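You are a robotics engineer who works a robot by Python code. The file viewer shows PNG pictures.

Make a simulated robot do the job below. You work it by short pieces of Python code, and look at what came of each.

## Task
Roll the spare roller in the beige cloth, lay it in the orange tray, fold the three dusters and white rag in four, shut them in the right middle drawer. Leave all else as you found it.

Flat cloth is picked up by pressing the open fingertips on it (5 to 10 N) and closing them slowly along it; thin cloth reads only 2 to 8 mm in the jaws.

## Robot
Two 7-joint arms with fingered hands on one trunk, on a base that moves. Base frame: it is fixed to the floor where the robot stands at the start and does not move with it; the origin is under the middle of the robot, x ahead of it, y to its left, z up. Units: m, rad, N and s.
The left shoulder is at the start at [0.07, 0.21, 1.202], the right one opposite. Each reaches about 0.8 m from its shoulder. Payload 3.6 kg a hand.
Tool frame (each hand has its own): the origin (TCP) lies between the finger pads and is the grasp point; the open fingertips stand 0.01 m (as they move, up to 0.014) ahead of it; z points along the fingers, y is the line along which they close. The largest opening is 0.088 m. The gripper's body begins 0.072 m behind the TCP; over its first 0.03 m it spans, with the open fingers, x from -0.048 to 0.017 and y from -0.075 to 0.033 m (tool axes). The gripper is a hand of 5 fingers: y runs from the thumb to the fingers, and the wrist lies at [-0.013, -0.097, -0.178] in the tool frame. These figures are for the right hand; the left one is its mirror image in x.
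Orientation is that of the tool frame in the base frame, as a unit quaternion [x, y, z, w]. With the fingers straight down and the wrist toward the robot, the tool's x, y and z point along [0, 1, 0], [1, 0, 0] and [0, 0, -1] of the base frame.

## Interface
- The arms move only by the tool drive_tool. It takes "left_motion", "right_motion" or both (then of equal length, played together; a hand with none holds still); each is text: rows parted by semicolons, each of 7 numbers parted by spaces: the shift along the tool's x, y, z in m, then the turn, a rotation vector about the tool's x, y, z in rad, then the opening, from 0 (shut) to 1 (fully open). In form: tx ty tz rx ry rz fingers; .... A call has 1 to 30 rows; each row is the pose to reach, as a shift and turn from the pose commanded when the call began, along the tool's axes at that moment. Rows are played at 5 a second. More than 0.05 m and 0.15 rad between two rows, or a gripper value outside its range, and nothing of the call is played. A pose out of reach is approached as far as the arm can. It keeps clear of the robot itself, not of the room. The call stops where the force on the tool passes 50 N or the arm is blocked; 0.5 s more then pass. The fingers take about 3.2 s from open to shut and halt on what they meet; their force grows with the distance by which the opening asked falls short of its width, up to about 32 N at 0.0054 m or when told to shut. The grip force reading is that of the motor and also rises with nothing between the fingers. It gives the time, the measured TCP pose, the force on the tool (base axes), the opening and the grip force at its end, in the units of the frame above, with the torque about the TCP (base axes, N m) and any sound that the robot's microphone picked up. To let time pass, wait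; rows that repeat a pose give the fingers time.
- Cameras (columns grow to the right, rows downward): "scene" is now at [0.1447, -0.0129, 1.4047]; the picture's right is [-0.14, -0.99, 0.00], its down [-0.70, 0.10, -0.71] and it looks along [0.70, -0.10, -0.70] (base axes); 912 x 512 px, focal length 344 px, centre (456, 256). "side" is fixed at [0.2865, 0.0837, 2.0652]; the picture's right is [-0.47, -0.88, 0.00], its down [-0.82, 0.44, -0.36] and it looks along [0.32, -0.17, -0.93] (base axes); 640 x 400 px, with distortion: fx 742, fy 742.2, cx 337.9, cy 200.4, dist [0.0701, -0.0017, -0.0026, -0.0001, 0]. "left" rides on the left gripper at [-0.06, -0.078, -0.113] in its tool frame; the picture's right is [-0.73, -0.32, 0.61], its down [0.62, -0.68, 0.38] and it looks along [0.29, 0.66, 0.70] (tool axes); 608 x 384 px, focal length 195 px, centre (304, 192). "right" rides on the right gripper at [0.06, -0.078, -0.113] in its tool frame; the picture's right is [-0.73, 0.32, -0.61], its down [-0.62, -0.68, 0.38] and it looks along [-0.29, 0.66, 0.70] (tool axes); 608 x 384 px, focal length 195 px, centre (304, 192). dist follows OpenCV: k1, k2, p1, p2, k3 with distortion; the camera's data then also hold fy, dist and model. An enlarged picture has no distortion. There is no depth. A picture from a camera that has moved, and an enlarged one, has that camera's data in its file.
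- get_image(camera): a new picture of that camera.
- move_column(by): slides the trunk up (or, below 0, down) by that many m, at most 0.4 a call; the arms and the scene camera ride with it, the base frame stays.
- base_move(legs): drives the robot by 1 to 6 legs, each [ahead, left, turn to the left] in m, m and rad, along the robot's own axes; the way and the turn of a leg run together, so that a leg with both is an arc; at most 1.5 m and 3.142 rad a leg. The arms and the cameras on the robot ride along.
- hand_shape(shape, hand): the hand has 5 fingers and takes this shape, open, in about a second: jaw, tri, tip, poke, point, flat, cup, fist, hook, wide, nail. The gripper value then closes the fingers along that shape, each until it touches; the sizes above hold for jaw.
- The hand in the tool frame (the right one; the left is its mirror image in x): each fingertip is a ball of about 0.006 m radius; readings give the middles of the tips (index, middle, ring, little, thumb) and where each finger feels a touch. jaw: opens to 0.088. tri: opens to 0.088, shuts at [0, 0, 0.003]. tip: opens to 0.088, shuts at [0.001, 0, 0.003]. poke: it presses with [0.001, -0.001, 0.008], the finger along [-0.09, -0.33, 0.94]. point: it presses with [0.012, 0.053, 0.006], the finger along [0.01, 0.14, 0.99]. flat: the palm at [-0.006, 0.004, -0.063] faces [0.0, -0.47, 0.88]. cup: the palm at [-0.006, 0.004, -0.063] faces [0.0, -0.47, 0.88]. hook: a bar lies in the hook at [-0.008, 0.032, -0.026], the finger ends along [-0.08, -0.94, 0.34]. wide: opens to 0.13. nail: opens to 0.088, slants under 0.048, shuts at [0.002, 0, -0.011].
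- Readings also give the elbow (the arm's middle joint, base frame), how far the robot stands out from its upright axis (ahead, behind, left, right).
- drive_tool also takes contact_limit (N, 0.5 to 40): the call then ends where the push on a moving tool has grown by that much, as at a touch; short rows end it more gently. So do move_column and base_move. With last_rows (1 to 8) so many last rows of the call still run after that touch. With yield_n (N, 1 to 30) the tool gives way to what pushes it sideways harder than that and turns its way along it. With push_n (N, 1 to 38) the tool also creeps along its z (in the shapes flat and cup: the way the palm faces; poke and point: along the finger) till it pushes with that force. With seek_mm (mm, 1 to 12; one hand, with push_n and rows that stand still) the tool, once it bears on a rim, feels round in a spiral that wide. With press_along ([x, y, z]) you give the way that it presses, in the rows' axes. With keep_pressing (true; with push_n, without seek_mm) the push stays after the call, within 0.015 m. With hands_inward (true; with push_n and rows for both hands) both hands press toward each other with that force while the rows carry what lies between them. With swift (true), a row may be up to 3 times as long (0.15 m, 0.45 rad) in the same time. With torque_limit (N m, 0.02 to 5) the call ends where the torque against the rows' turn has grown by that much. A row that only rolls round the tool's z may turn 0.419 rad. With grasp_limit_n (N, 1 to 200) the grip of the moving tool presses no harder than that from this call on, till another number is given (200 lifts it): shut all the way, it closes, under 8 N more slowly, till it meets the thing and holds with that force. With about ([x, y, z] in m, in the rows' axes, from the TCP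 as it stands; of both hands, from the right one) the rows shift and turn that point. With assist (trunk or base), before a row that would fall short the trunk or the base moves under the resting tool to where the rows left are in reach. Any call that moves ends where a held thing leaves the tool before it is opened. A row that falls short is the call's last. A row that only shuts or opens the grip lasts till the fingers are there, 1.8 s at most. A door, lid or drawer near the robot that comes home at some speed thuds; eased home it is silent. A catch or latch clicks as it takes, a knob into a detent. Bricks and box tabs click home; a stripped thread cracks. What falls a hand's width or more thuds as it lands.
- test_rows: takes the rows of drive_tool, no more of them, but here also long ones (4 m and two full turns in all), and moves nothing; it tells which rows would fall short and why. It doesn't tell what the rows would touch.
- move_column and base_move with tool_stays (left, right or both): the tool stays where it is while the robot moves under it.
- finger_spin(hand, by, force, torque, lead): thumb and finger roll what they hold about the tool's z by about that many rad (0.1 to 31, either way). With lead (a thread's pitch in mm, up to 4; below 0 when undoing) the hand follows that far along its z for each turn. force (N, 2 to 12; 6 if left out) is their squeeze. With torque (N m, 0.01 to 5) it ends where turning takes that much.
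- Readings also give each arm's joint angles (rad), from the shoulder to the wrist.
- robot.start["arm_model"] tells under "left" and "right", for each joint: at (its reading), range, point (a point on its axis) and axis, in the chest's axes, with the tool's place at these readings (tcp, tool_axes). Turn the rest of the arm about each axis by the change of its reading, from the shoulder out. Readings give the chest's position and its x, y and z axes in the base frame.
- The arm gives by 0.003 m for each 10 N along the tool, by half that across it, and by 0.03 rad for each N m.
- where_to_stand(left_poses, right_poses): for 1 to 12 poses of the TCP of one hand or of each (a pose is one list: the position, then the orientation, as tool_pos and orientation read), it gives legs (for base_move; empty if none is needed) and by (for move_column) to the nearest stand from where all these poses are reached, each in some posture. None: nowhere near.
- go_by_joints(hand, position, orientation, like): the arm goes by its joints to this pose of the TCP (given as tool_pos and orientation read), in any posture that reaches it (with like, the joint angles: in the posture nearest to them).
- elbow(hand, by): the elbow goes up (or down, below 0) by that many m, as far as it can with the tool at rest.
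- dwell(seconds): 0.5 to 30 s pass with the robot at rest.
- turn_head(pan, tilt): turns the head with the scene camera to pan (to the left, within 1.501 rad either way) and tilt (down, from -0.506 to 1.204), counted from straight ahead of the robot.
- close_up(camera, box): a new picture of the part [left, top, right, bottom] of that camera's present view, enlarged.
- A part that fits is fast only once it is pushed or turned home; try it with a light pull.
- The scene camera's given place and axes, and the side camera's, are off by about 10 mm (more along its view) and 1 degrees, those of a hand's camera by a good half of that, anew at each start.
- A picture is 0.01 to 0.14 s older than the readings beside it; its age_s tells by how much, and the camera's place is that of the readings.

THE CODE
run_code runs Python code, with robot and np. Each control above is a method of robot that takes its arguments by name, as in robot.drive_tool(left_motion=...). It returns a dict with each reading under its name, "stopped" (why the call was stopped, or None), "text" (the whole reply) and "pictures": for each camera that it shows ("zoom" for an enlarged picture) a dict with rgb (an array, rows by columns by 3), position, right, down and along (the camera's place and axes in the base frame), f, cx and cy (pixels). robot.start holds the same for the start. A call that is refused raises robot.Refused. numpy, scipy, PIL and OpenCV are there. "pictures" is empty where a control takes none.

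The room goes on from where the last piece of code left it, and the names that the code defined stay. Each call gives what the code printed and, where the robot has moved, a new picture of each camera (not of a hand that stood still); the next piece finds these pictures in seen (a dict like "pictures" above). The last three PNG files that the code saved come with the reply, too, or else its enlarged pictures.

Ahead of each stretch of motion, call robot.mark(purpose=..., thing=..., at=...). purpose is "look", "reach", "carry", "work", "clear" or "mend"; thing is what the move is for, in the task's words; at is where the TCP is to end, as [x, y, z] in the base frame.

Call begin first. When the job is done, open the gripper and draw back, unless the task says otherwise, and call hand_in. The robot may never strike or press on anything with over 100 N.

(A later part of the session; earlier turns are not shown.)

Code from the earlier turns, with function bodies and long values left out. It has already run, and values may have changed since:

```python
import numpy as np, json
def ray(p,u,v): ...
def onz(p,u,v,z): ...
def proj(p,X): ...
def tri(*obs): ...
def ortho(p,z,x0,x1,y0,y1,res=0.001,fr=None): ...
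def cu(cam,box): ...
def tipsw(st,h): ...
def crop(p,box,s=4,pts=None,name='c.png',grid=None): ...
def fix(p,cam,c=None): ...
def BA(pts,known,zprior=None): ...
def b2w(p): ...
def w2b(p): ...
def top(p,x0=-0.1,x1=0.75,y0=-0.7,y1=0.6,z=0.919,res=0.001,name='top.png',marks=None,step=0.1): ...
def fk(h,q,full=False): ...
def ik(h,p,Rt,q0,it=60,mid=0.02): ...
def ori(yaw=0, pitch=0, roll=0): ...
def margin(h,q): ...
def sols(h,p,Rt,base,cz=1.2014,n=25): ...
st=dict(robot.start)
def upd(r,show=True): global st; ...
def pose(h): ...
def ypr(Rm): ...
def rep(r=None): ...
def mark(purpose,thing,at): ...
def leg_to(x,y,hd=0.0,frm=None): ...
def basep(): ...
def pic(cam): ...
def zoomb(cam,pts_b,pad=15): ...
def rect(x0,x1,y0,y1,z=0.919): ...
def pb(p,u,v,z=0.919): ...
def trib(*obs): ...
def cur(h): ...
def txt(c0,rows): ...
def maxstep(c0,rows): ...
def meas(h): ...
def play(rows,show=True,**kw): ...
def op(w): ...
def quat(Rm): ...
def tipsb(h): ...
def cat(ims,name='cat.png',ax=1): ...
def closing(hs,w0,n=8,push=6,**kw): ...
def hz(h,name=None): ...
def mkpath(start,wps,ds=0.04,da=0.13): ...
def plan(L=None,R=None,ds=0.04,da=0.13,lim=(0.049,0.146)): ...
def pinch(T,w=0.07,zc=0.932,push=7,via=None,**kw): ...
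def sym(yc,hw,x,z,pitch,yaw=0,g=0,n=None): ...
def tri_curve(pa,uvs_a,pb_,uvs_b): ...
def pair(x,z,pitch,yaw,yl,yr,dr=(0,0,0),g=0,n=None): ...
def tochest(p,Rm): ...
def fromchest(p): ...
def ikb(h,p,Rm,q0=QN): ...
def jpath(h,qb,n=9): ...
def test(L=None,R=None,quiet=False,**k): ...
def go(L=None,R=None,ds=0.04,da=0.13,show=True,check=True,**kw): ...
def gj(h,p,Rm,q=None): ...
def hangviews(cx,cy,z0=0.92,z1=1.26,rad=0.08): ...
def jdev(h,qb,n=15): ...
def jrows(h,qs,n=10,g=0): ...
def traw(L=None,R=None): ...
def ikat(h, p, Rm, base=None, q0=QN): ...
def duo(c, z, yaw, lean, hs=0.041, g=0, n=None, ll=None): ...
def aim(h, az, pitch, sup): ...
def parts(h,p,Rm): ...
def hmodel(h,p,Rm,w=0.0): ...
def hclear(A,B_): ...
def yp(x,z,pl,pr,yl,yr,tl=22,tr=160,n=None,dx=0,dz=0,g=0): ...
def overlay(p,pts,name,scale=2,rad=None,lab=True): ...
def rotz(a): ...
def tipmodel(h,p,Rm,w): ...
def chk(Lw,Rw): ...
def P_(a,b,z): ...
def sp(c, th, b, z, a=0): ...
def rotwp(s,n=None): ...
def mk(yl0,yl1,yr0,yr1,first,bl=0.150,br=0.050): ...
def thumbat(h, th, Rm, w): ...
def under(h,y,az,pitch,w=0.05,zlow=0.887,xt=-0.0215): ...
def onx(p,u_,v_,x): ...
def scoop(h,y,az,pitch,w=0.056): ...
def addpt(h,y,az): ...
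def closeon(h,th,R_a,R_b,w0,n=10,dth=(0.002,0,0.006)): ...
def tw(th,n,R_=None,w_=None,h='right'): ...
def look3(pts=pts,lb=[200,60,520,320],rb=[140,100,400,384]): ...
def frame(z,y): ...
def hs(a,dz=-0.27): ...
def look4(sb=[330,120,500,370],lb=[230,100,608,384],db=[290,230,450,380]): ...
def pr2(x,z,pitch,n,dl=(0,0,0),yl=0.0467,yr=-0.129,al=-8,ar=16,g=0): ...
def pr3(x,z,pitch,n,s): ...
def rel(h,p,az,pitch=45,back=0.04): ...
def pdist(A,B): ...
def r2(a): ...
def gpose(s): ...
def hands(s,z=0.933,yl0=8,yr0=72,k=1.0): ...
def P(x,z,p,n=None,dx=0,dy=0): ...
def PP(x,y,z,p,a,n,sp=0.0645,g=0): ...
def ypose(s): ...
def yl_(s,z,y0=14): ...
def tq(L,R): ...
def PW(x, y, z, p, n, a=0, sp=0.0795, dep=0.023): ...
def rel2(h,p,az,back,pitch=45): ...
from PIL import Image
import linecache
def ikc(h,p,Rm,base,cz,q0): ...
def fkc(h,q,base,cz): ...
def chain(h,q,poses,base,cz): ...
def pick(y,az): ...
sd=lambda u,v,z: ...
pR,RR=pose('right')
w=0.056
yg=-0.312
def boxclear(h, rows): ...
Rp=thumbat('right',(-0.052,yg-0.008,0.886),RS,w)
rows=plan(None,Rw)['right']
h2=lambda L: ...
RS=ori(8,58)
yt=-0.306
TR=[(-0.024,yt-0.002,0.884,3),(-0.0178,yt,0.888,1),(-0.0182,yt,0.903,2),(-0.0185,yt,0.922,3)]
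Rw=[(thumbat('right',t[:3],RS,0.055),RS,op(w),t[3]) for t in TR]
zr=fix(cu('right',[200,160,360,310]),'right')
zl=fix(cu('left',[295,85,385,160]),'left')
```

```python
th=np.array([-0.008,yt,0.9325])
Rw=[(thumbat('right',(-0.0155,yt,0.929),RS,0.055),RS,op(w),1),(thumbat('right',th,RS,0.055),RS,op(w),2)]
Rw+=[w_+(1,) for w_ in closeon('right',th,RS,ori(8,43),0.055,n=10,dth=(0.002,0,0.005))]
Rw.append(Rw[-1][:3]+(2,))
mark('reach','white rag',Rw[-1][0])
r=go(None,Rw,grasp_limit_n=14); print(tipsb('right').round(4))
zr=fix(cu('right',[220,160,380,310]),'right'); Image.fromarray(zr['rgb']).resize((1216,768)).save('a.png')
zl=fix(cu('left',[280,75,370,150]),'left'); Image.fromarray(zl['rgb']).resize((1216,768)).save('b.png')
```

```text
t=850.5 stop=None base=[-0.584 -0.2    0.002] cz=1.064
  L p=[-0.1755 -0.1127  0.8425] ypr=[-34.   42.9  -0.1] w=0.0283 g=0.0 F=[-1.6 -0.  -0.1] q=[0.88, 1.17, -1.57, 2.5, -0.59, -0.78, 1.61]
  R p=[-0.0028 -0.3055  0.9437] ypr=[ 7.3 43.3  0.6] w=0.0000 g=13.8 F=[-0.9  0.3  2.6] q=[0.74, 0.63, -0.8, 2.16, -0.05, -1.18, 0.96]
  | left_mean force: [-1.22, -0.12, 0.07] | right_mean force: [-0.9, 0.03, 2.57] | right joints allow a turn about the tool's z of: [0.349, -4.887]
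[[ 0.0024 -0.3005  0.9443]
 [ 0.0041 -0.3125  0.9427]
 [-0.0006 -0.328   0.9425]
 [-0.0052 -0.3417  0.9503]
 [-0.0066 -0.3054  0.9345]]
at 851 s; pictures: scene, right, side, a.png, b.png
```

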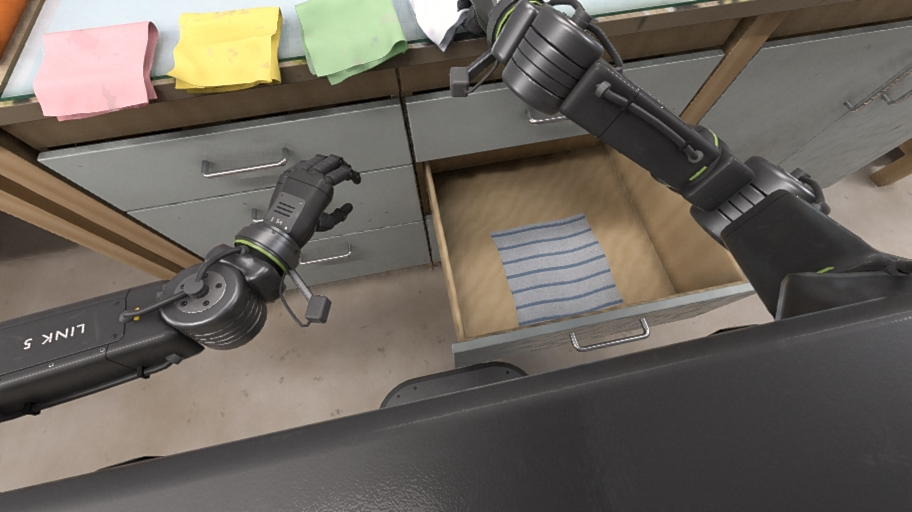

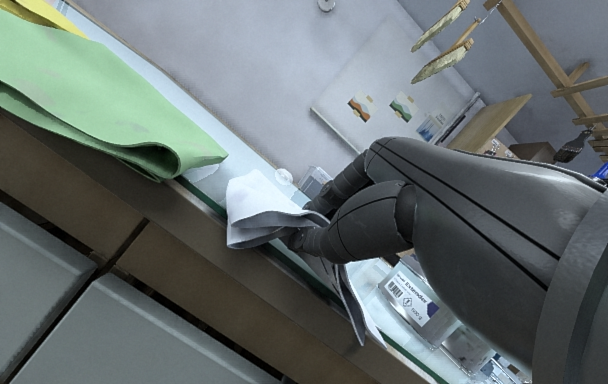

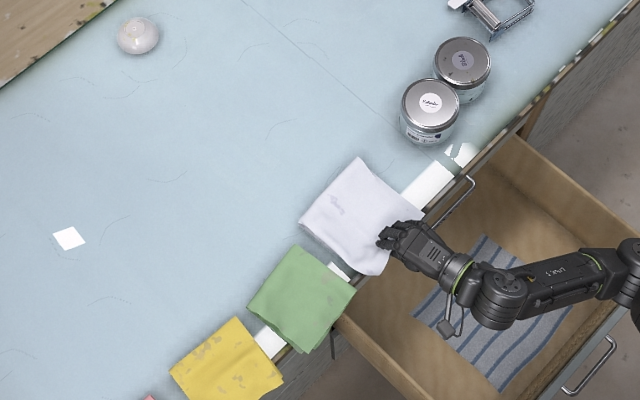

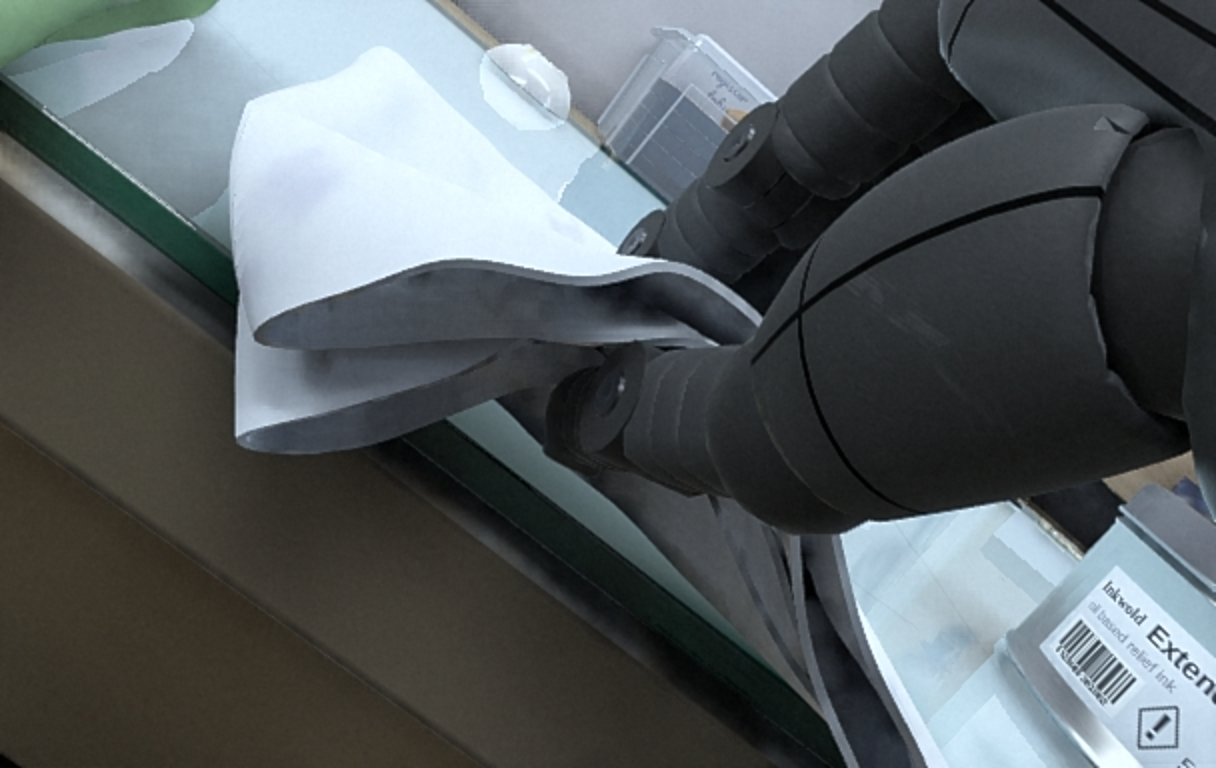

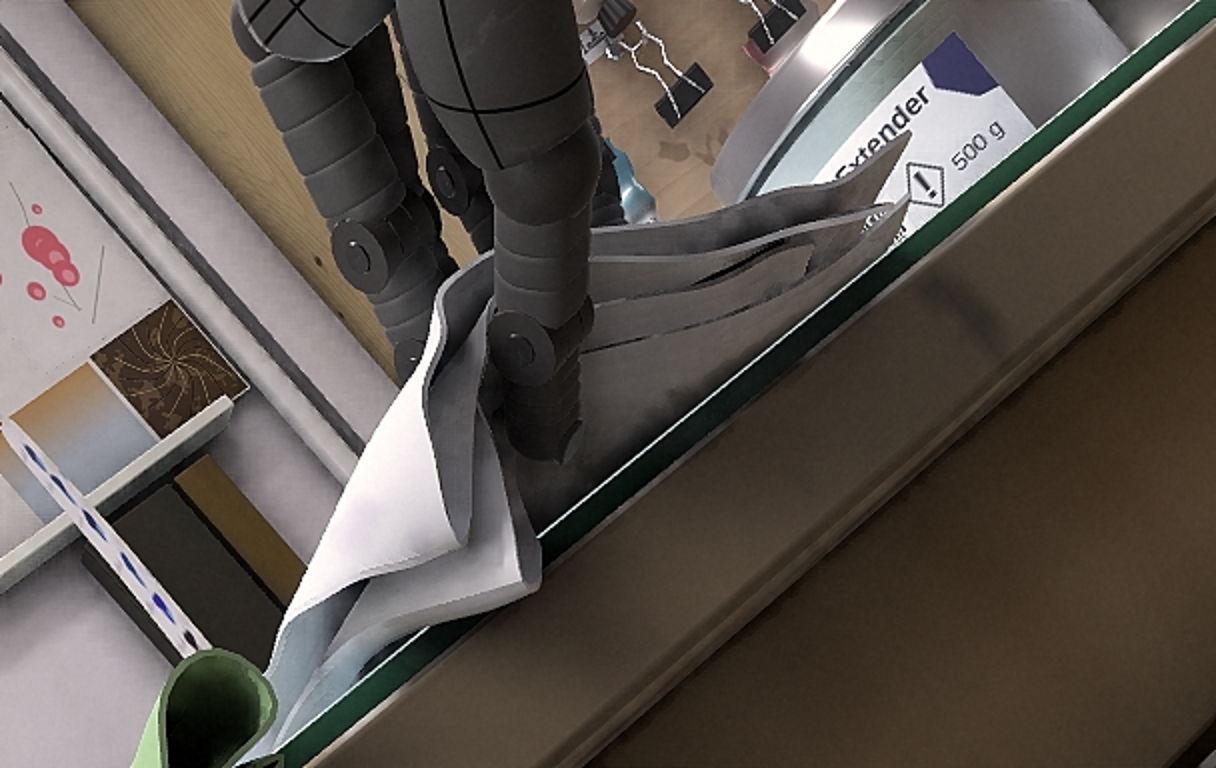

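```python
def laypath(x0,y0,L,az,daz,p0,p1,zf=0.421,hend=0.019,extra=0.004):
    # daz: direction in which the packet will point (from grip to crease); the TCP goes the opposite way
    d=-np.array([np.cos(np.radians(daz)),np.sin(np.radians(daz)),0]); o=np.array([x0,y0,zf])
    S=[(-0.004,L+0.02,0,0),(0.012,L-0.008,0.0,2),(0.31*L+0.01,0.80*L,0.25,2),(0.62*L+0.006,0.53*L,0.55,2),(0.86*L,0.28*L,0.85,2),(L-0.006+extra,hend,1,3)]
    return [(o+d*s+[0,0,h],ori(az,p0+(p1-p0)*k),0,n) for s,h,k,n in S]
qn=np.array(st['right_joint angles'])
for cz in (1.0,0.97,0.94):
  for az,p1 in ((90,12),(82,12),(82,22),(75,18)):
    P_=laypath(-0.09,-0.29,0.14,az,az-4,12,p1)
    s,q=chain('right',qn,[((-0.1,-0.31,0.98),ori(35,35)),((-0.12,-0.3,0.8),ori(az,15))]+[w_[:2] for w_ in P_],(-0.584,-0.2),cz)
    print(cz,az,p1,s,q.round(2),[v.round(2) for v in fkc('right',q,(-0.584,-0.2),cz)[1:]],min(boxclear('right',[w_[:3] for w_ in P_])))
pR,RR=pose('right')
Rw=[(pR+[0.002,0,0.03],ori(8,44),0,2),(np.array([0.005,-0.308,1.025]),ori(12,45),0,3),(np.array([-0.035,-0.31,1.062]),ori(20,44),0,3),(np.array([-0.085,-0.31,1.05]),ori(35,40),0,3),(np.array([-0.125,-0.305,0.97]),ori(58,30),0,4),(np.array([-0.13,-0.30,0.88]),ori(80,20),0,4)]
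print(test(None,Rw))
```

```text
1.0 90 12 11/0.03 [ 0.78  0.26 -0.71  0.06  1.76 -1.31 -2.29] [array([-0.29, -0.47,  0.8 ]), array([-0.09, -0.55,  0.6 ])] (0.004, 5)
1.0 82 12 0/0.16 [ 0.51  0.48 -0.7   0.67  1.81 -1.12 -1.94] [array([-0.36, -0.53,  0.77]), array([-0.12, -0.56,  0.59])] (0.019, 2)
1.0 82 22 5/0.07 [ 0.68  0.31 -0.52  0.11  1.83 -1.35 -2.33] [array([-0.31, -0.49,  0.79]), array([-0.13, -0.58,  0.57])] (0.019, 2)
1.0 75 18 0/0.16 [ 0.35  0.49 -0.51  0.81  1.82 -1.09 -1.92] [array([-0.4 , -0.54,  0.75]), array([-0.16, -0.57,  0.58])] (0.019, 2)
0.97 90 12 0/0.18 [ 0.67  0.47 -0.88  0.56  1.9  -1.24 -2.02] [array([-0.33, -0.53,  0.76]), array([-0.09, -0.56,  0.59])] (0.004, 5)
0.97 82 12 0/0.20 [ 0.48  0.59 -0.76  0.91  1.84 -1.08 -1.8 ] [array([-0.38, -0.56,  0.74]), array([-0.12, -0.56,  0.59])] (0.019, 2)
0.97 82 22 0/0.17 [ 0.5   0.5  -0.64  0.66  1.96 -1.24 -2.03] [array([-0.36, -0.54,  0.74]), array([-0.13, -0.58,  0.57])] (0.019, 2)
0.97 75 18 0/0.20 [ 0.3   0.59 -0.55  1.01  1.84 -1.05 -1.78] [array([-0.41, -0.57,  0.73]), array([-0.16, -0.57,  0.58])] (0.019, 2)
0.94 90 12 0/0.22 [ 0.65  0.6  -0.94  0.82  1.95 -1.19 -1.87] [array([-0.34, -0.56,  0.74]), array([-0.09, -0.56,  0.59])] (0.004, 5)
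0.94 82 12 0/0.24 [ 0.47  0.68 -0.79  1.07  1.86 -1.05 -1.68] [array([-0.38, -0.59,  0.73]), array([-0.12, -0.56,  0.59])] (0.019, 2)
0.94 82 22 0/0.22 [ 0.45  0.61 -0.67  0.89  1.99 -1.19 -1.89] [array([-0.38, -0.57,  0.71]), array([-0.13, -0.58,  0.57])] (0.019, 2)
0.94 75 18 0/0.24 [ 0.28  0.67 -0.57  1.17  1.85 -1.02 -1.67] [array([-0.42, -0.59,  0.71]), array([-0.16, -0.57,  0.58])] (0.019, 2)
19 rows: every row is in reach
True
at 851 s; pictures: scene, side
```

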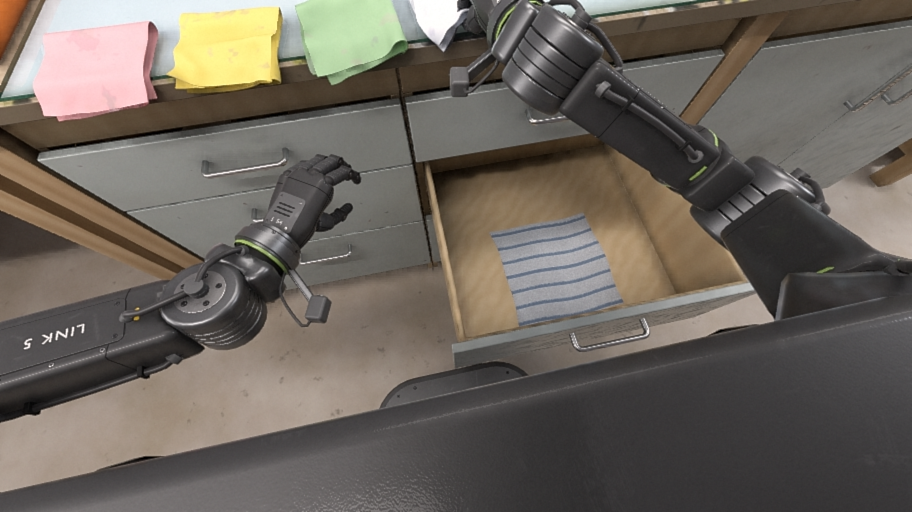

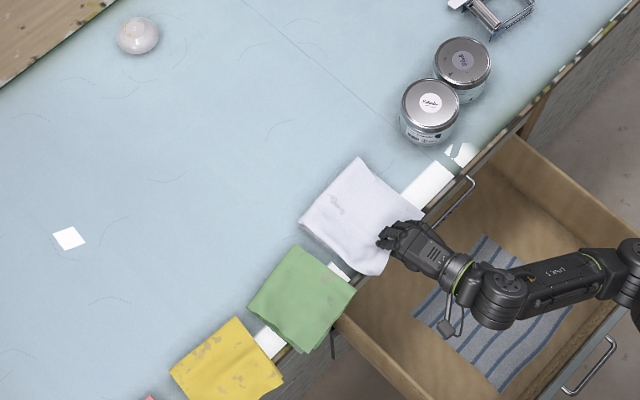

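```python
mark('carry','white rag',(-0.11,-0.425,0.44))
r=go(None,[Rw[0],(np.array([0.003,-0.308,1.03]),ori(12,45),0,4)])
zr=fix(cu('right',[170,150,420,384]),'right'); Image.fromarray(zr['rgb']).resize((1216,768)).save('a.png')
zl=zoomb('left',[(-0.03,-0.22,0.92),(-0.03,-0.42,0.92),(-0.03,-0.22,1.05),(-0.03,-0.42,1.05)],pad=5); Image.fromarray(zl['rgb']).resize((1216,768)).save('b.png')
```

```text
t=852.2 stop=None base=[-0.584 -0.2    0.002] cz=1.064
  L p=[-0.1755 -0.1127  0.8425] ypr=[-34.   42.9  -0.1] w=0.0283 g=0.0 F=[-1.2 -0.1 -0.3] q=[0.88, 1.17, -1.57, 2.5, -0.59, -0.78, 1.61]
  R p=[ 0.003  -0.3079  1.0299] ypr=[12.2 44.9 -0.4] w=0.0000 g=14.0 F=[-1.   0.3  2.1] q=[0.94, 0.65, -0.72, 2.16, 0.22, -1.22, 0.84]
  | right joints allow a turn about the tool's z of: [0.175, -4.189]
at 853 s; pictures: scene, right, side, a.png, b.png
```

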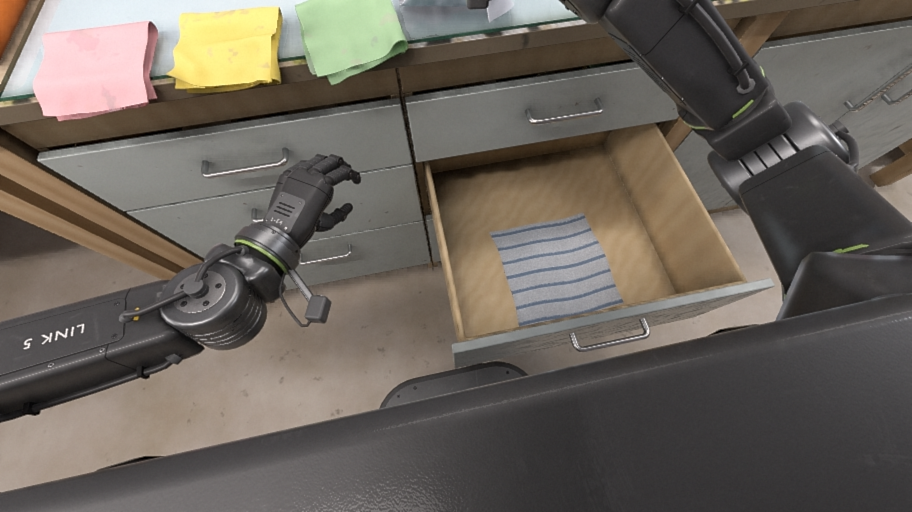

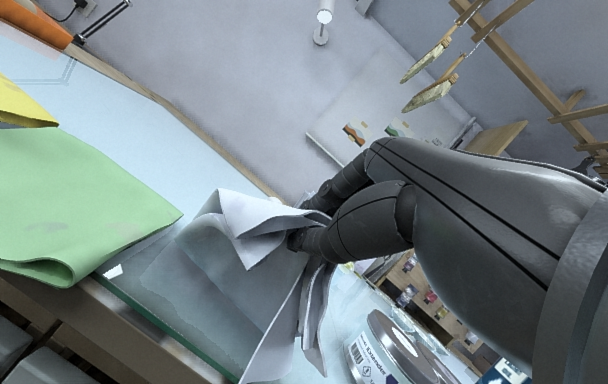

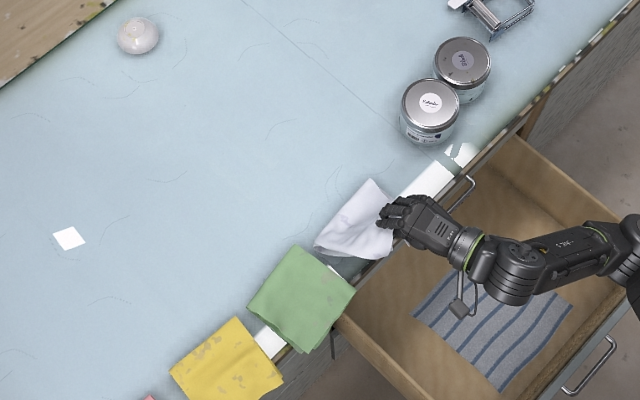

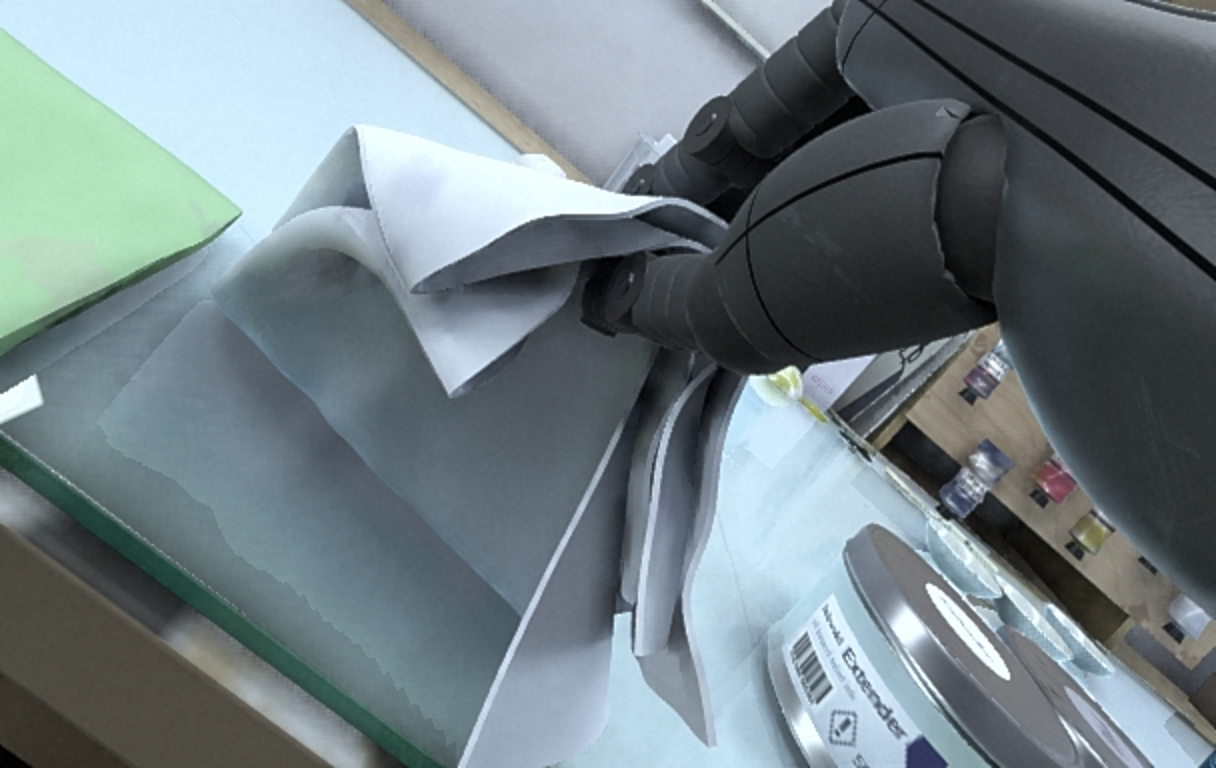

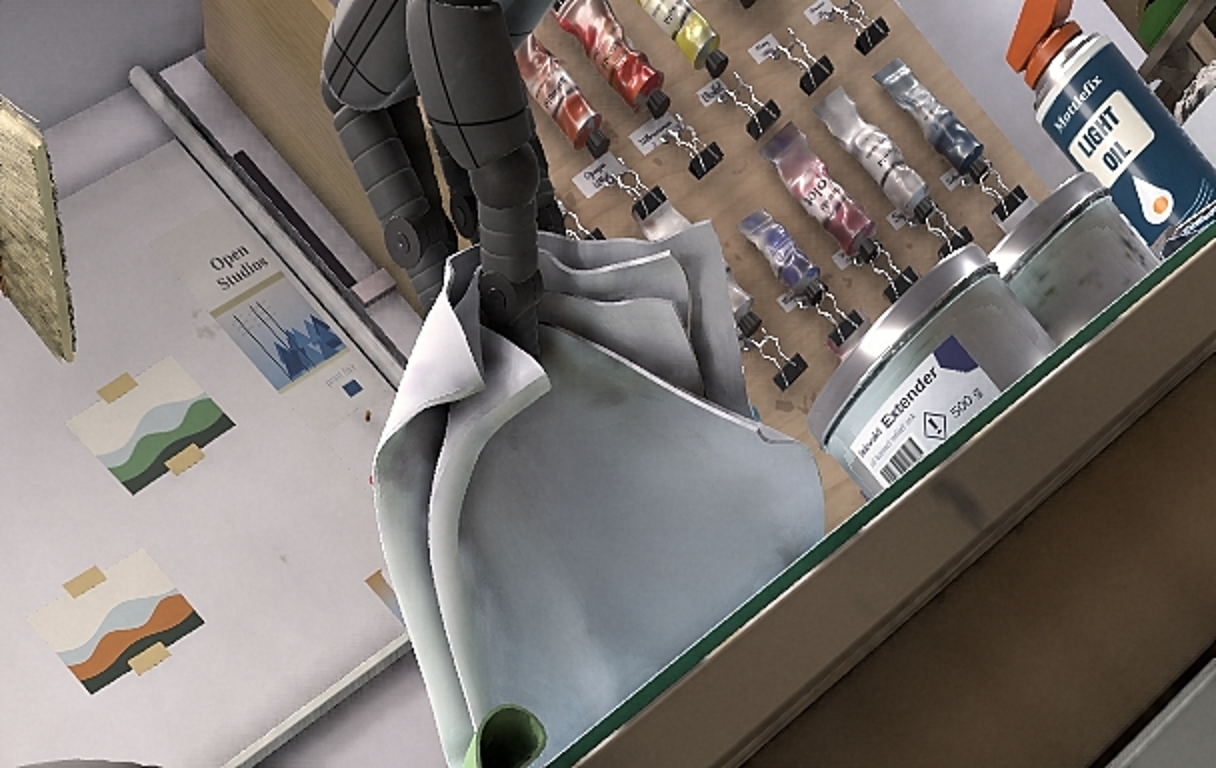

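```python
Rw=[(np.array([-0.018,-0.31,1.06]),ori(17,45),0,2),(np.array([-0.07,-0.312,1.062]),ori(30,43),0,3),(np.array([-0.12,-0.312,0.99]),ori(54,36),0,4),(np.array([-0.128,-0.31,0.89]),ori(74,28),0,4),(np.array([-0.115,-0.305,0.80]),ori(84,22),0,4)]
mark('carry','white rag',(-0.11,-0.425,0.44))
r=go(None,Rw,show=False)
upd(robot.move_column(by=-0.09))
pR,RR=pose('right'); HBX=[pR+d for d in ([-0.11,-0.06,0.03],[0.11,-0.06,0.03],[-0.11,0.06,-0.17],[0.11,0.06,-0.17],[0.11,-0.06,-0.17],[-0.11,0.06,0.03])]
zs=zoomb('scene',HBX,pad=5); Image.fromarray(zs['rgb']).save('a.png')
zl=zoomb('left',HBX,pad=5); zr=fix(cu('right',[150,150,420,384]),'right'); Image.fromarray(np.hstack([zl['rgb'],zr['rgb']])).resize((1824,576)).save('b.png')
zd=zoomb('side',HBX,pad=5); Image.fromarray(zd['rgb']).save('c.png'); print(w2b(st['right_elbow']).round(3))
```

```text
t=858.8 stop=None base=[-0.584 -0.201  0.002] cz=0.974
  L p=[-0.1758 -0.1129  0.7531] ypr=[-34.   43.   -0.1] w=0.0283 g=0.0 F=[-0.8  0.9 -0.8] q=[0.88, 1.17, -1.58, 2.5, -0.59, -0.78, 1.61]
  R p=[-0.1149 -0.3052  0.7102] ypr=[84.  22.1 -0.3] w=0.0000 g=14.2 F=[-0.9  0.2  1. ] q=[0.69, 0.85, -0.82, 1.79, 1.85, -0.99, -0.98]
[-0.362 -0.628  0.819]
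at 859 s; pictures: scene, right, left, side, a.png, b.png, c.png
```

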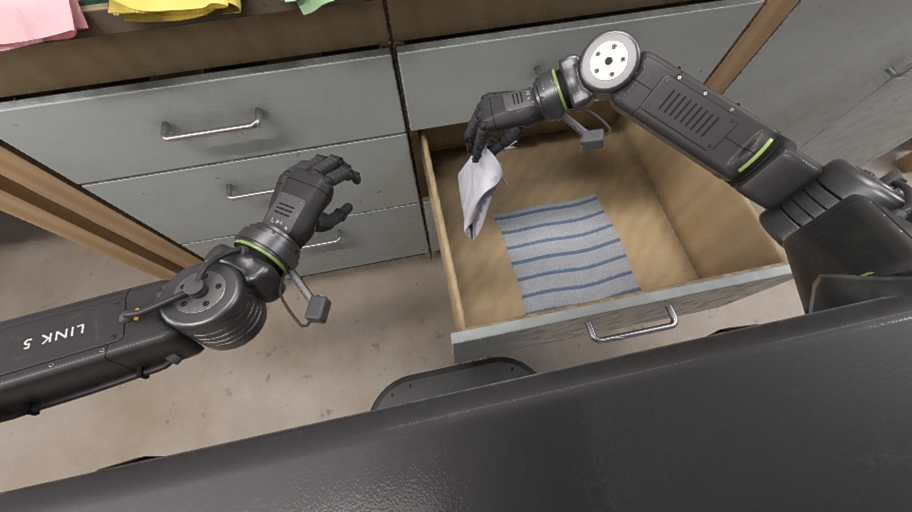

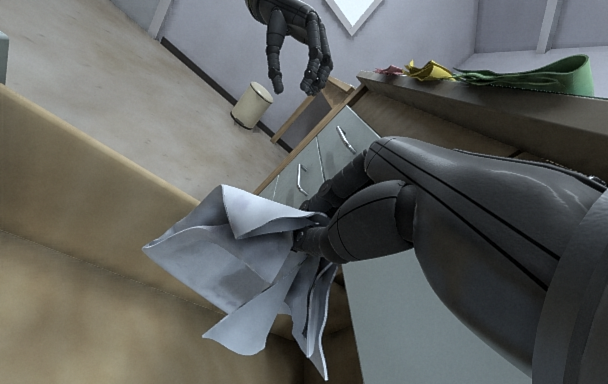

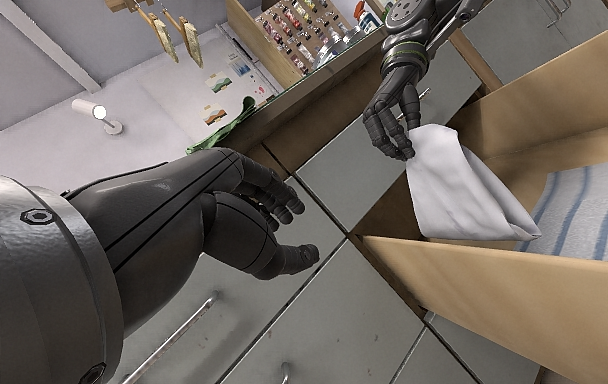

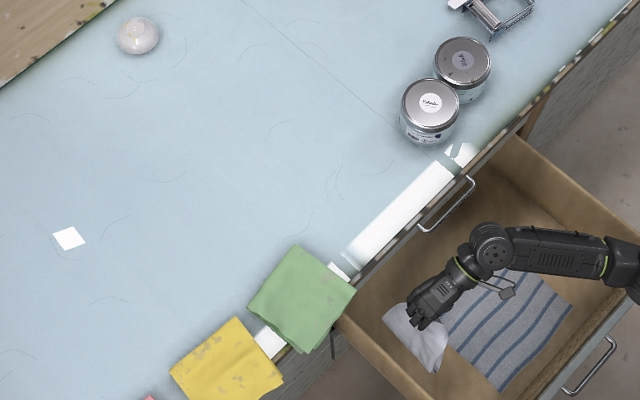

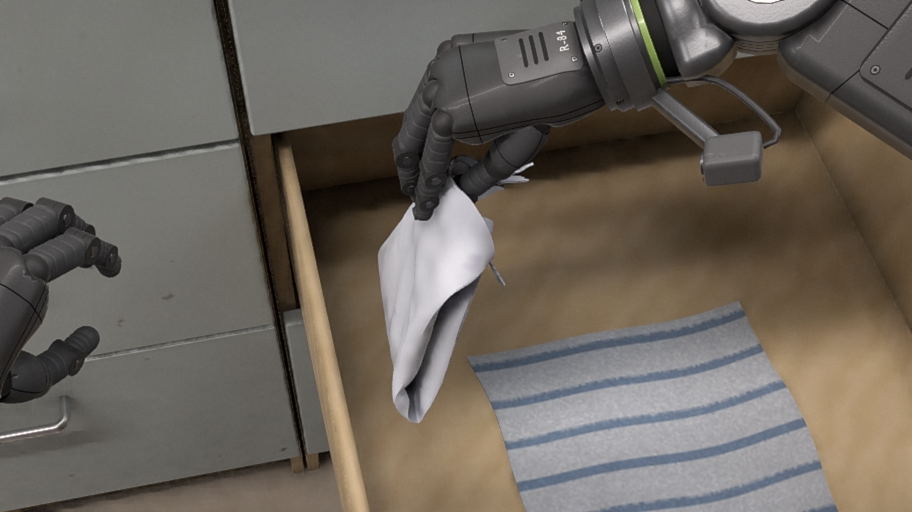

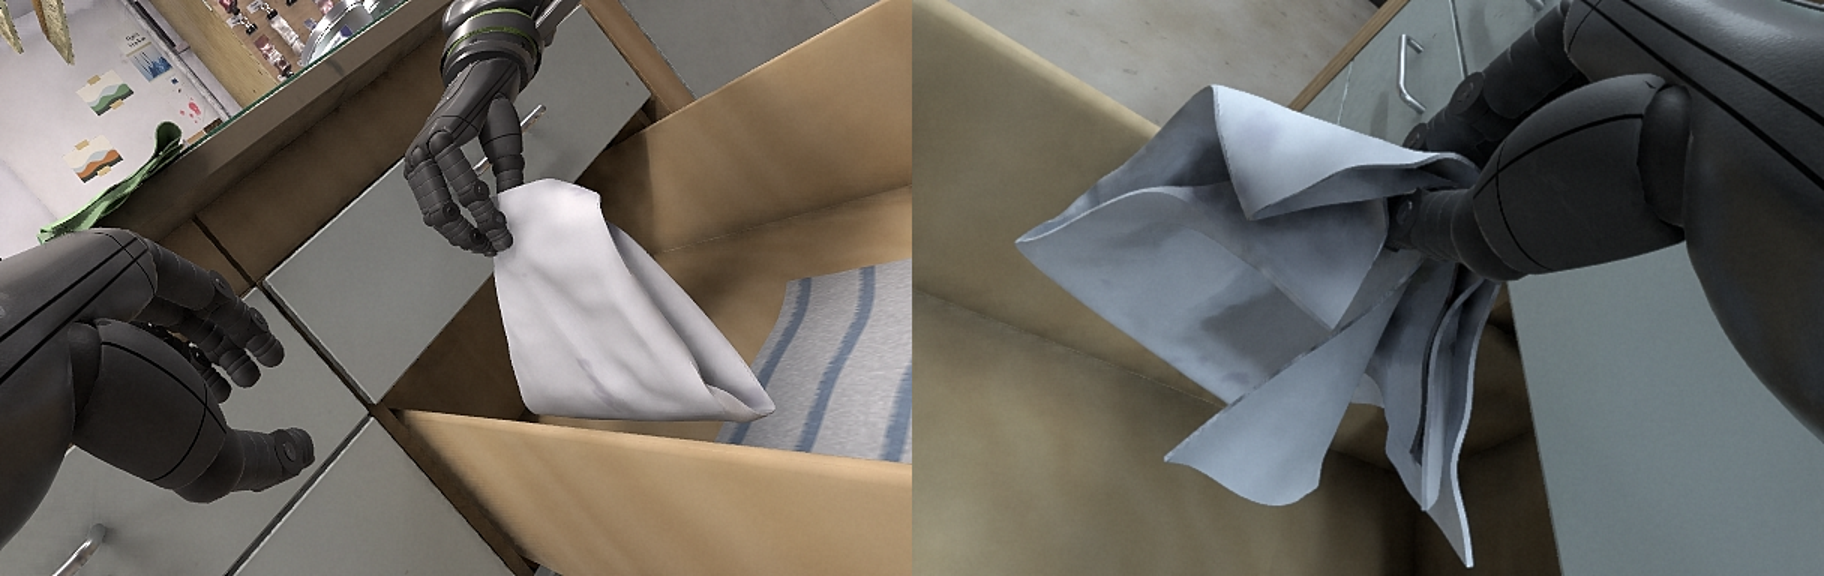

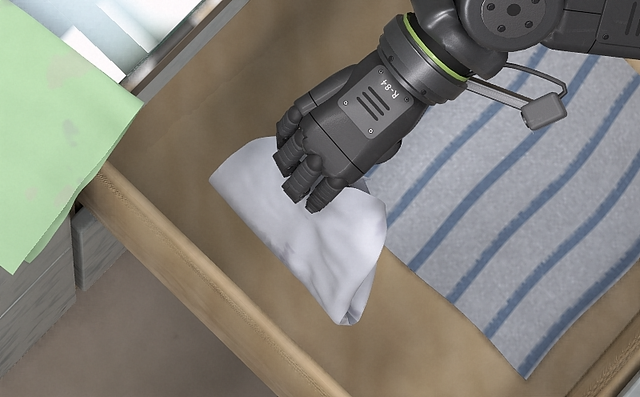

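```python
k=1.5
cA=trib((zl,775/k,410/k),(zs,415,420),(zr,(1017-912)/k,242/k)); cB=trib((zl,530/k,412/k),(zs,378,255)); print(cA,cB)
print('flap tip',trib((zs,504,285),(zr,(1166-912)/k,460/k)),'upper right tip',trib((zs,532,165),(zr,(1471-912)/k,567/k)))
print(pR)
def layrev(x1,y1,L,az,daz,p0,p1,zf=0.421,hend=0.022,extra=0.004):
    # (x1,y1): where the TCP ends; it travels along daz (toward the fingers' side)
    d=np.array([np.cos(np.radians(daz)),np.sin(np.radians(daz)),0]); send=L-0.006+extra; o=np.array([x1,y1,zf])-d*send
    S=[(-0.008,L+0.022,0,0),(0.012,L-0.008,0.1,2),(0.31*L+0.012,0.80*L,0.35,2),(0.62*L+0.008,0.53*L,0.65,2),(0.87*L,0.29*L,0.9,2),(send,hend,1,3)]
    return [(o+d*s+[0,0,h],ori(az,p0+(p1-p0)*k),0,n) for s,h,k,n in S]
def fingersat(f,Rm,w): return np.array(f,float)-Rm@np.array([0,w/2+0.006,0.003])
def relrev(p,az,pitch,daz,back=0.034,w=0.04):
    Rm=ori(az,pitch); f=np.array(p)+Rm@np.array([0,0.006,0.003]); d=np.array([np.cos(np.radians(daz)),np.sin(np.radians(daz)),0])
    return [(fingersat(f+d*0.006,Rm,0.024),Rm,op(0.024),4),(fingersat(f+d*back+[0,0,0.002],Rm,w),Rm,op(w),3),(fingersat(f+d*(back+0.002)+[0,0,0.04],Rm,w),Rm,op(w),2)]
P_=layrev(-0.105,-0.352,0.14,86,86,2,-28)
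P_[0]=P_[0][:3]+(5,)
RL_=relrev(P_[-1][0],86,-28,86)
print([w_[0].round(3) for w_ in P_+RL_])
print(test(None,P_+RL_)); print(boxclear('right',plan(None,P_+RL_)['right']))
s,q=chain('right',np.array(st['right_joint angles']),[w_[:2] for w_ in P_],(-0.584,-0.2),0.974); print(s,q.round(2),[v.round(2) for v in fkc('right',q,(-0.584,-0.2),0.974)[1:]])
```

```text
(array([-0.1917, -0.2842,  0.5802]), [0.0005, 0.0018, 0.0014]) (array([-0.0339, -0.2904,  0.5585]), [0.0, 0.0])
flap tip (array([-0.1328, -0.354 ,  0.6385]), [0.0003, 0.0003]) upper right tip (array([-0.0884, -0.3762,  0.6965]), [0.0001, 0.0001])
[-0.1149 -0.3052  0.7102]
[array([-0.115, -0.498,  0.583]), array([-0.114, -0.478,  0.553]), array([-0.111, -0.434,  0.533]), array([-0.108, -0.395,  0.495]), array([-0.106, -0.368,  0.462]), array([-0.105, -0.352,  0.443]), array([-0.105, -0.357,  0.449]), array([-0.104, -0.336,  0.454]), array([-0.104, -0.334,  0.492])]
27 rows: every row is in reach
True
[(0.064, 6), (0.063, 5), (0.057, 5), (0.052, 5), (0.045, 5), (0.041, 5), (0.038, 5), (0.035, 5), (0.033, 5), (0.031, 5), (0.029, 5), (0.028, 5), (0.031, 5), (0.04, 5), (0.054, 5), (0.055, 2), (0.047, 2), (0.044, 2), (0.045, 2), (0.047, 2), (0.048, 2), (0.049, 2), (0.044, 2), (0.034, 2), (0.028, 2), (0.027, 2), (0.026, 2)]
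0/0.27 [ 0.88  0.43 -1.51  1.11  1.21 -0.98 -0.79] [array([-0.29, -0.51,  0.79]), array([-0.09, -0.35,  0.65])]
at 859 s; pictures: scene, side
```

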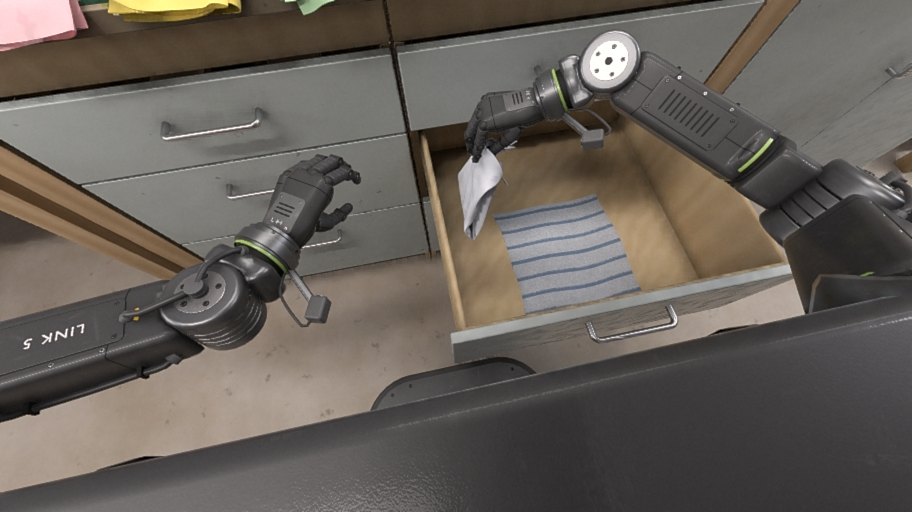

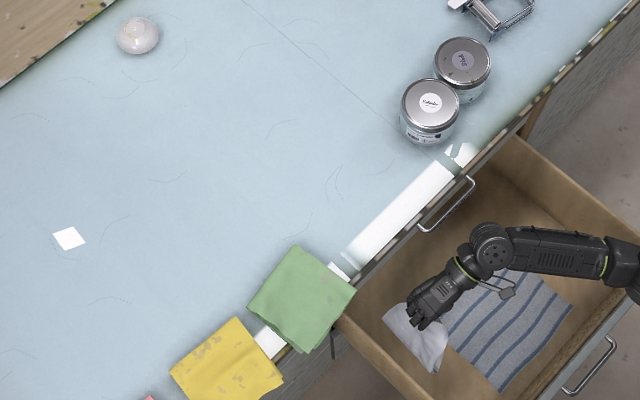

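```python
P_=layrev(-0.103,-0.350,0.143,86,88,-10,-29)
P_[0]=(P_[0][0]+[0,-0.004,0.008],)+P_[0][1:3]+(4,)
Rw=[(np.array([-0.112,-0.42,0.665]),ori(85,5),0,4)]+P_
print(min(boxclear('right',plan(None,Rw)['right'])))
mark('carry','white rag',P_[-1][0])
r=go(None,Rw)
def dlook(c,hx=0.12,hy=0.14):
    B_=[(c[0]+a,c[1]+b,z) for a in (-hx,hx) for b in (-hy,hy) for z in (0.42,0.47)]
    zs=zoomb('scene',B_,pad=3); Image.fromarray(zs['rgb']).save('a.png')
    zd=zoomb('side',B_,pad=3); Image.fromarray(zd['rgb']).resize((1280,794)).save('b.png')
    zr=fix(cu('right',[100,120,450,384]),'right'); Image.fromarray(zr['rgb']).resize((1216,768)).save('c.png')
    return zs,zd,zr
zs,zd,zr=dlook((-0.11,-0.41)); print(w2b(st['right_elbow']).round(3))
```

```text
(0.021, 5)
t=863.6 stop=None base=[-0.584 -0.2    0.002] cz=0.974
  L p=[-0.1758 -0.1124  0.752 ] ypr=[-34.   42.9  -0.1] w=0.0283 g=0.1 F=[-0.7  0.4 -0.5] q=[0.88, 1.17, -1.58, 2.5, -0.59, -0.78, 1.61]
  R p=[-0.1042 -0.3498  0.4424] ypr=[ 86.5 -29.    0.4] w=0.0000 g=13.3 F=[-0.4 -2.6 -0.3] q=[0.74, 0.4, -1.24, 1.11, 1.02, -1.12, -0.84]
  | right joints allow a turn about the tool's z of: [2.094, -0.698]
[-0.31  -0.505  0.765]
at 864 s; pictures: scene, right, side, a.png, b.png, c.png
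```

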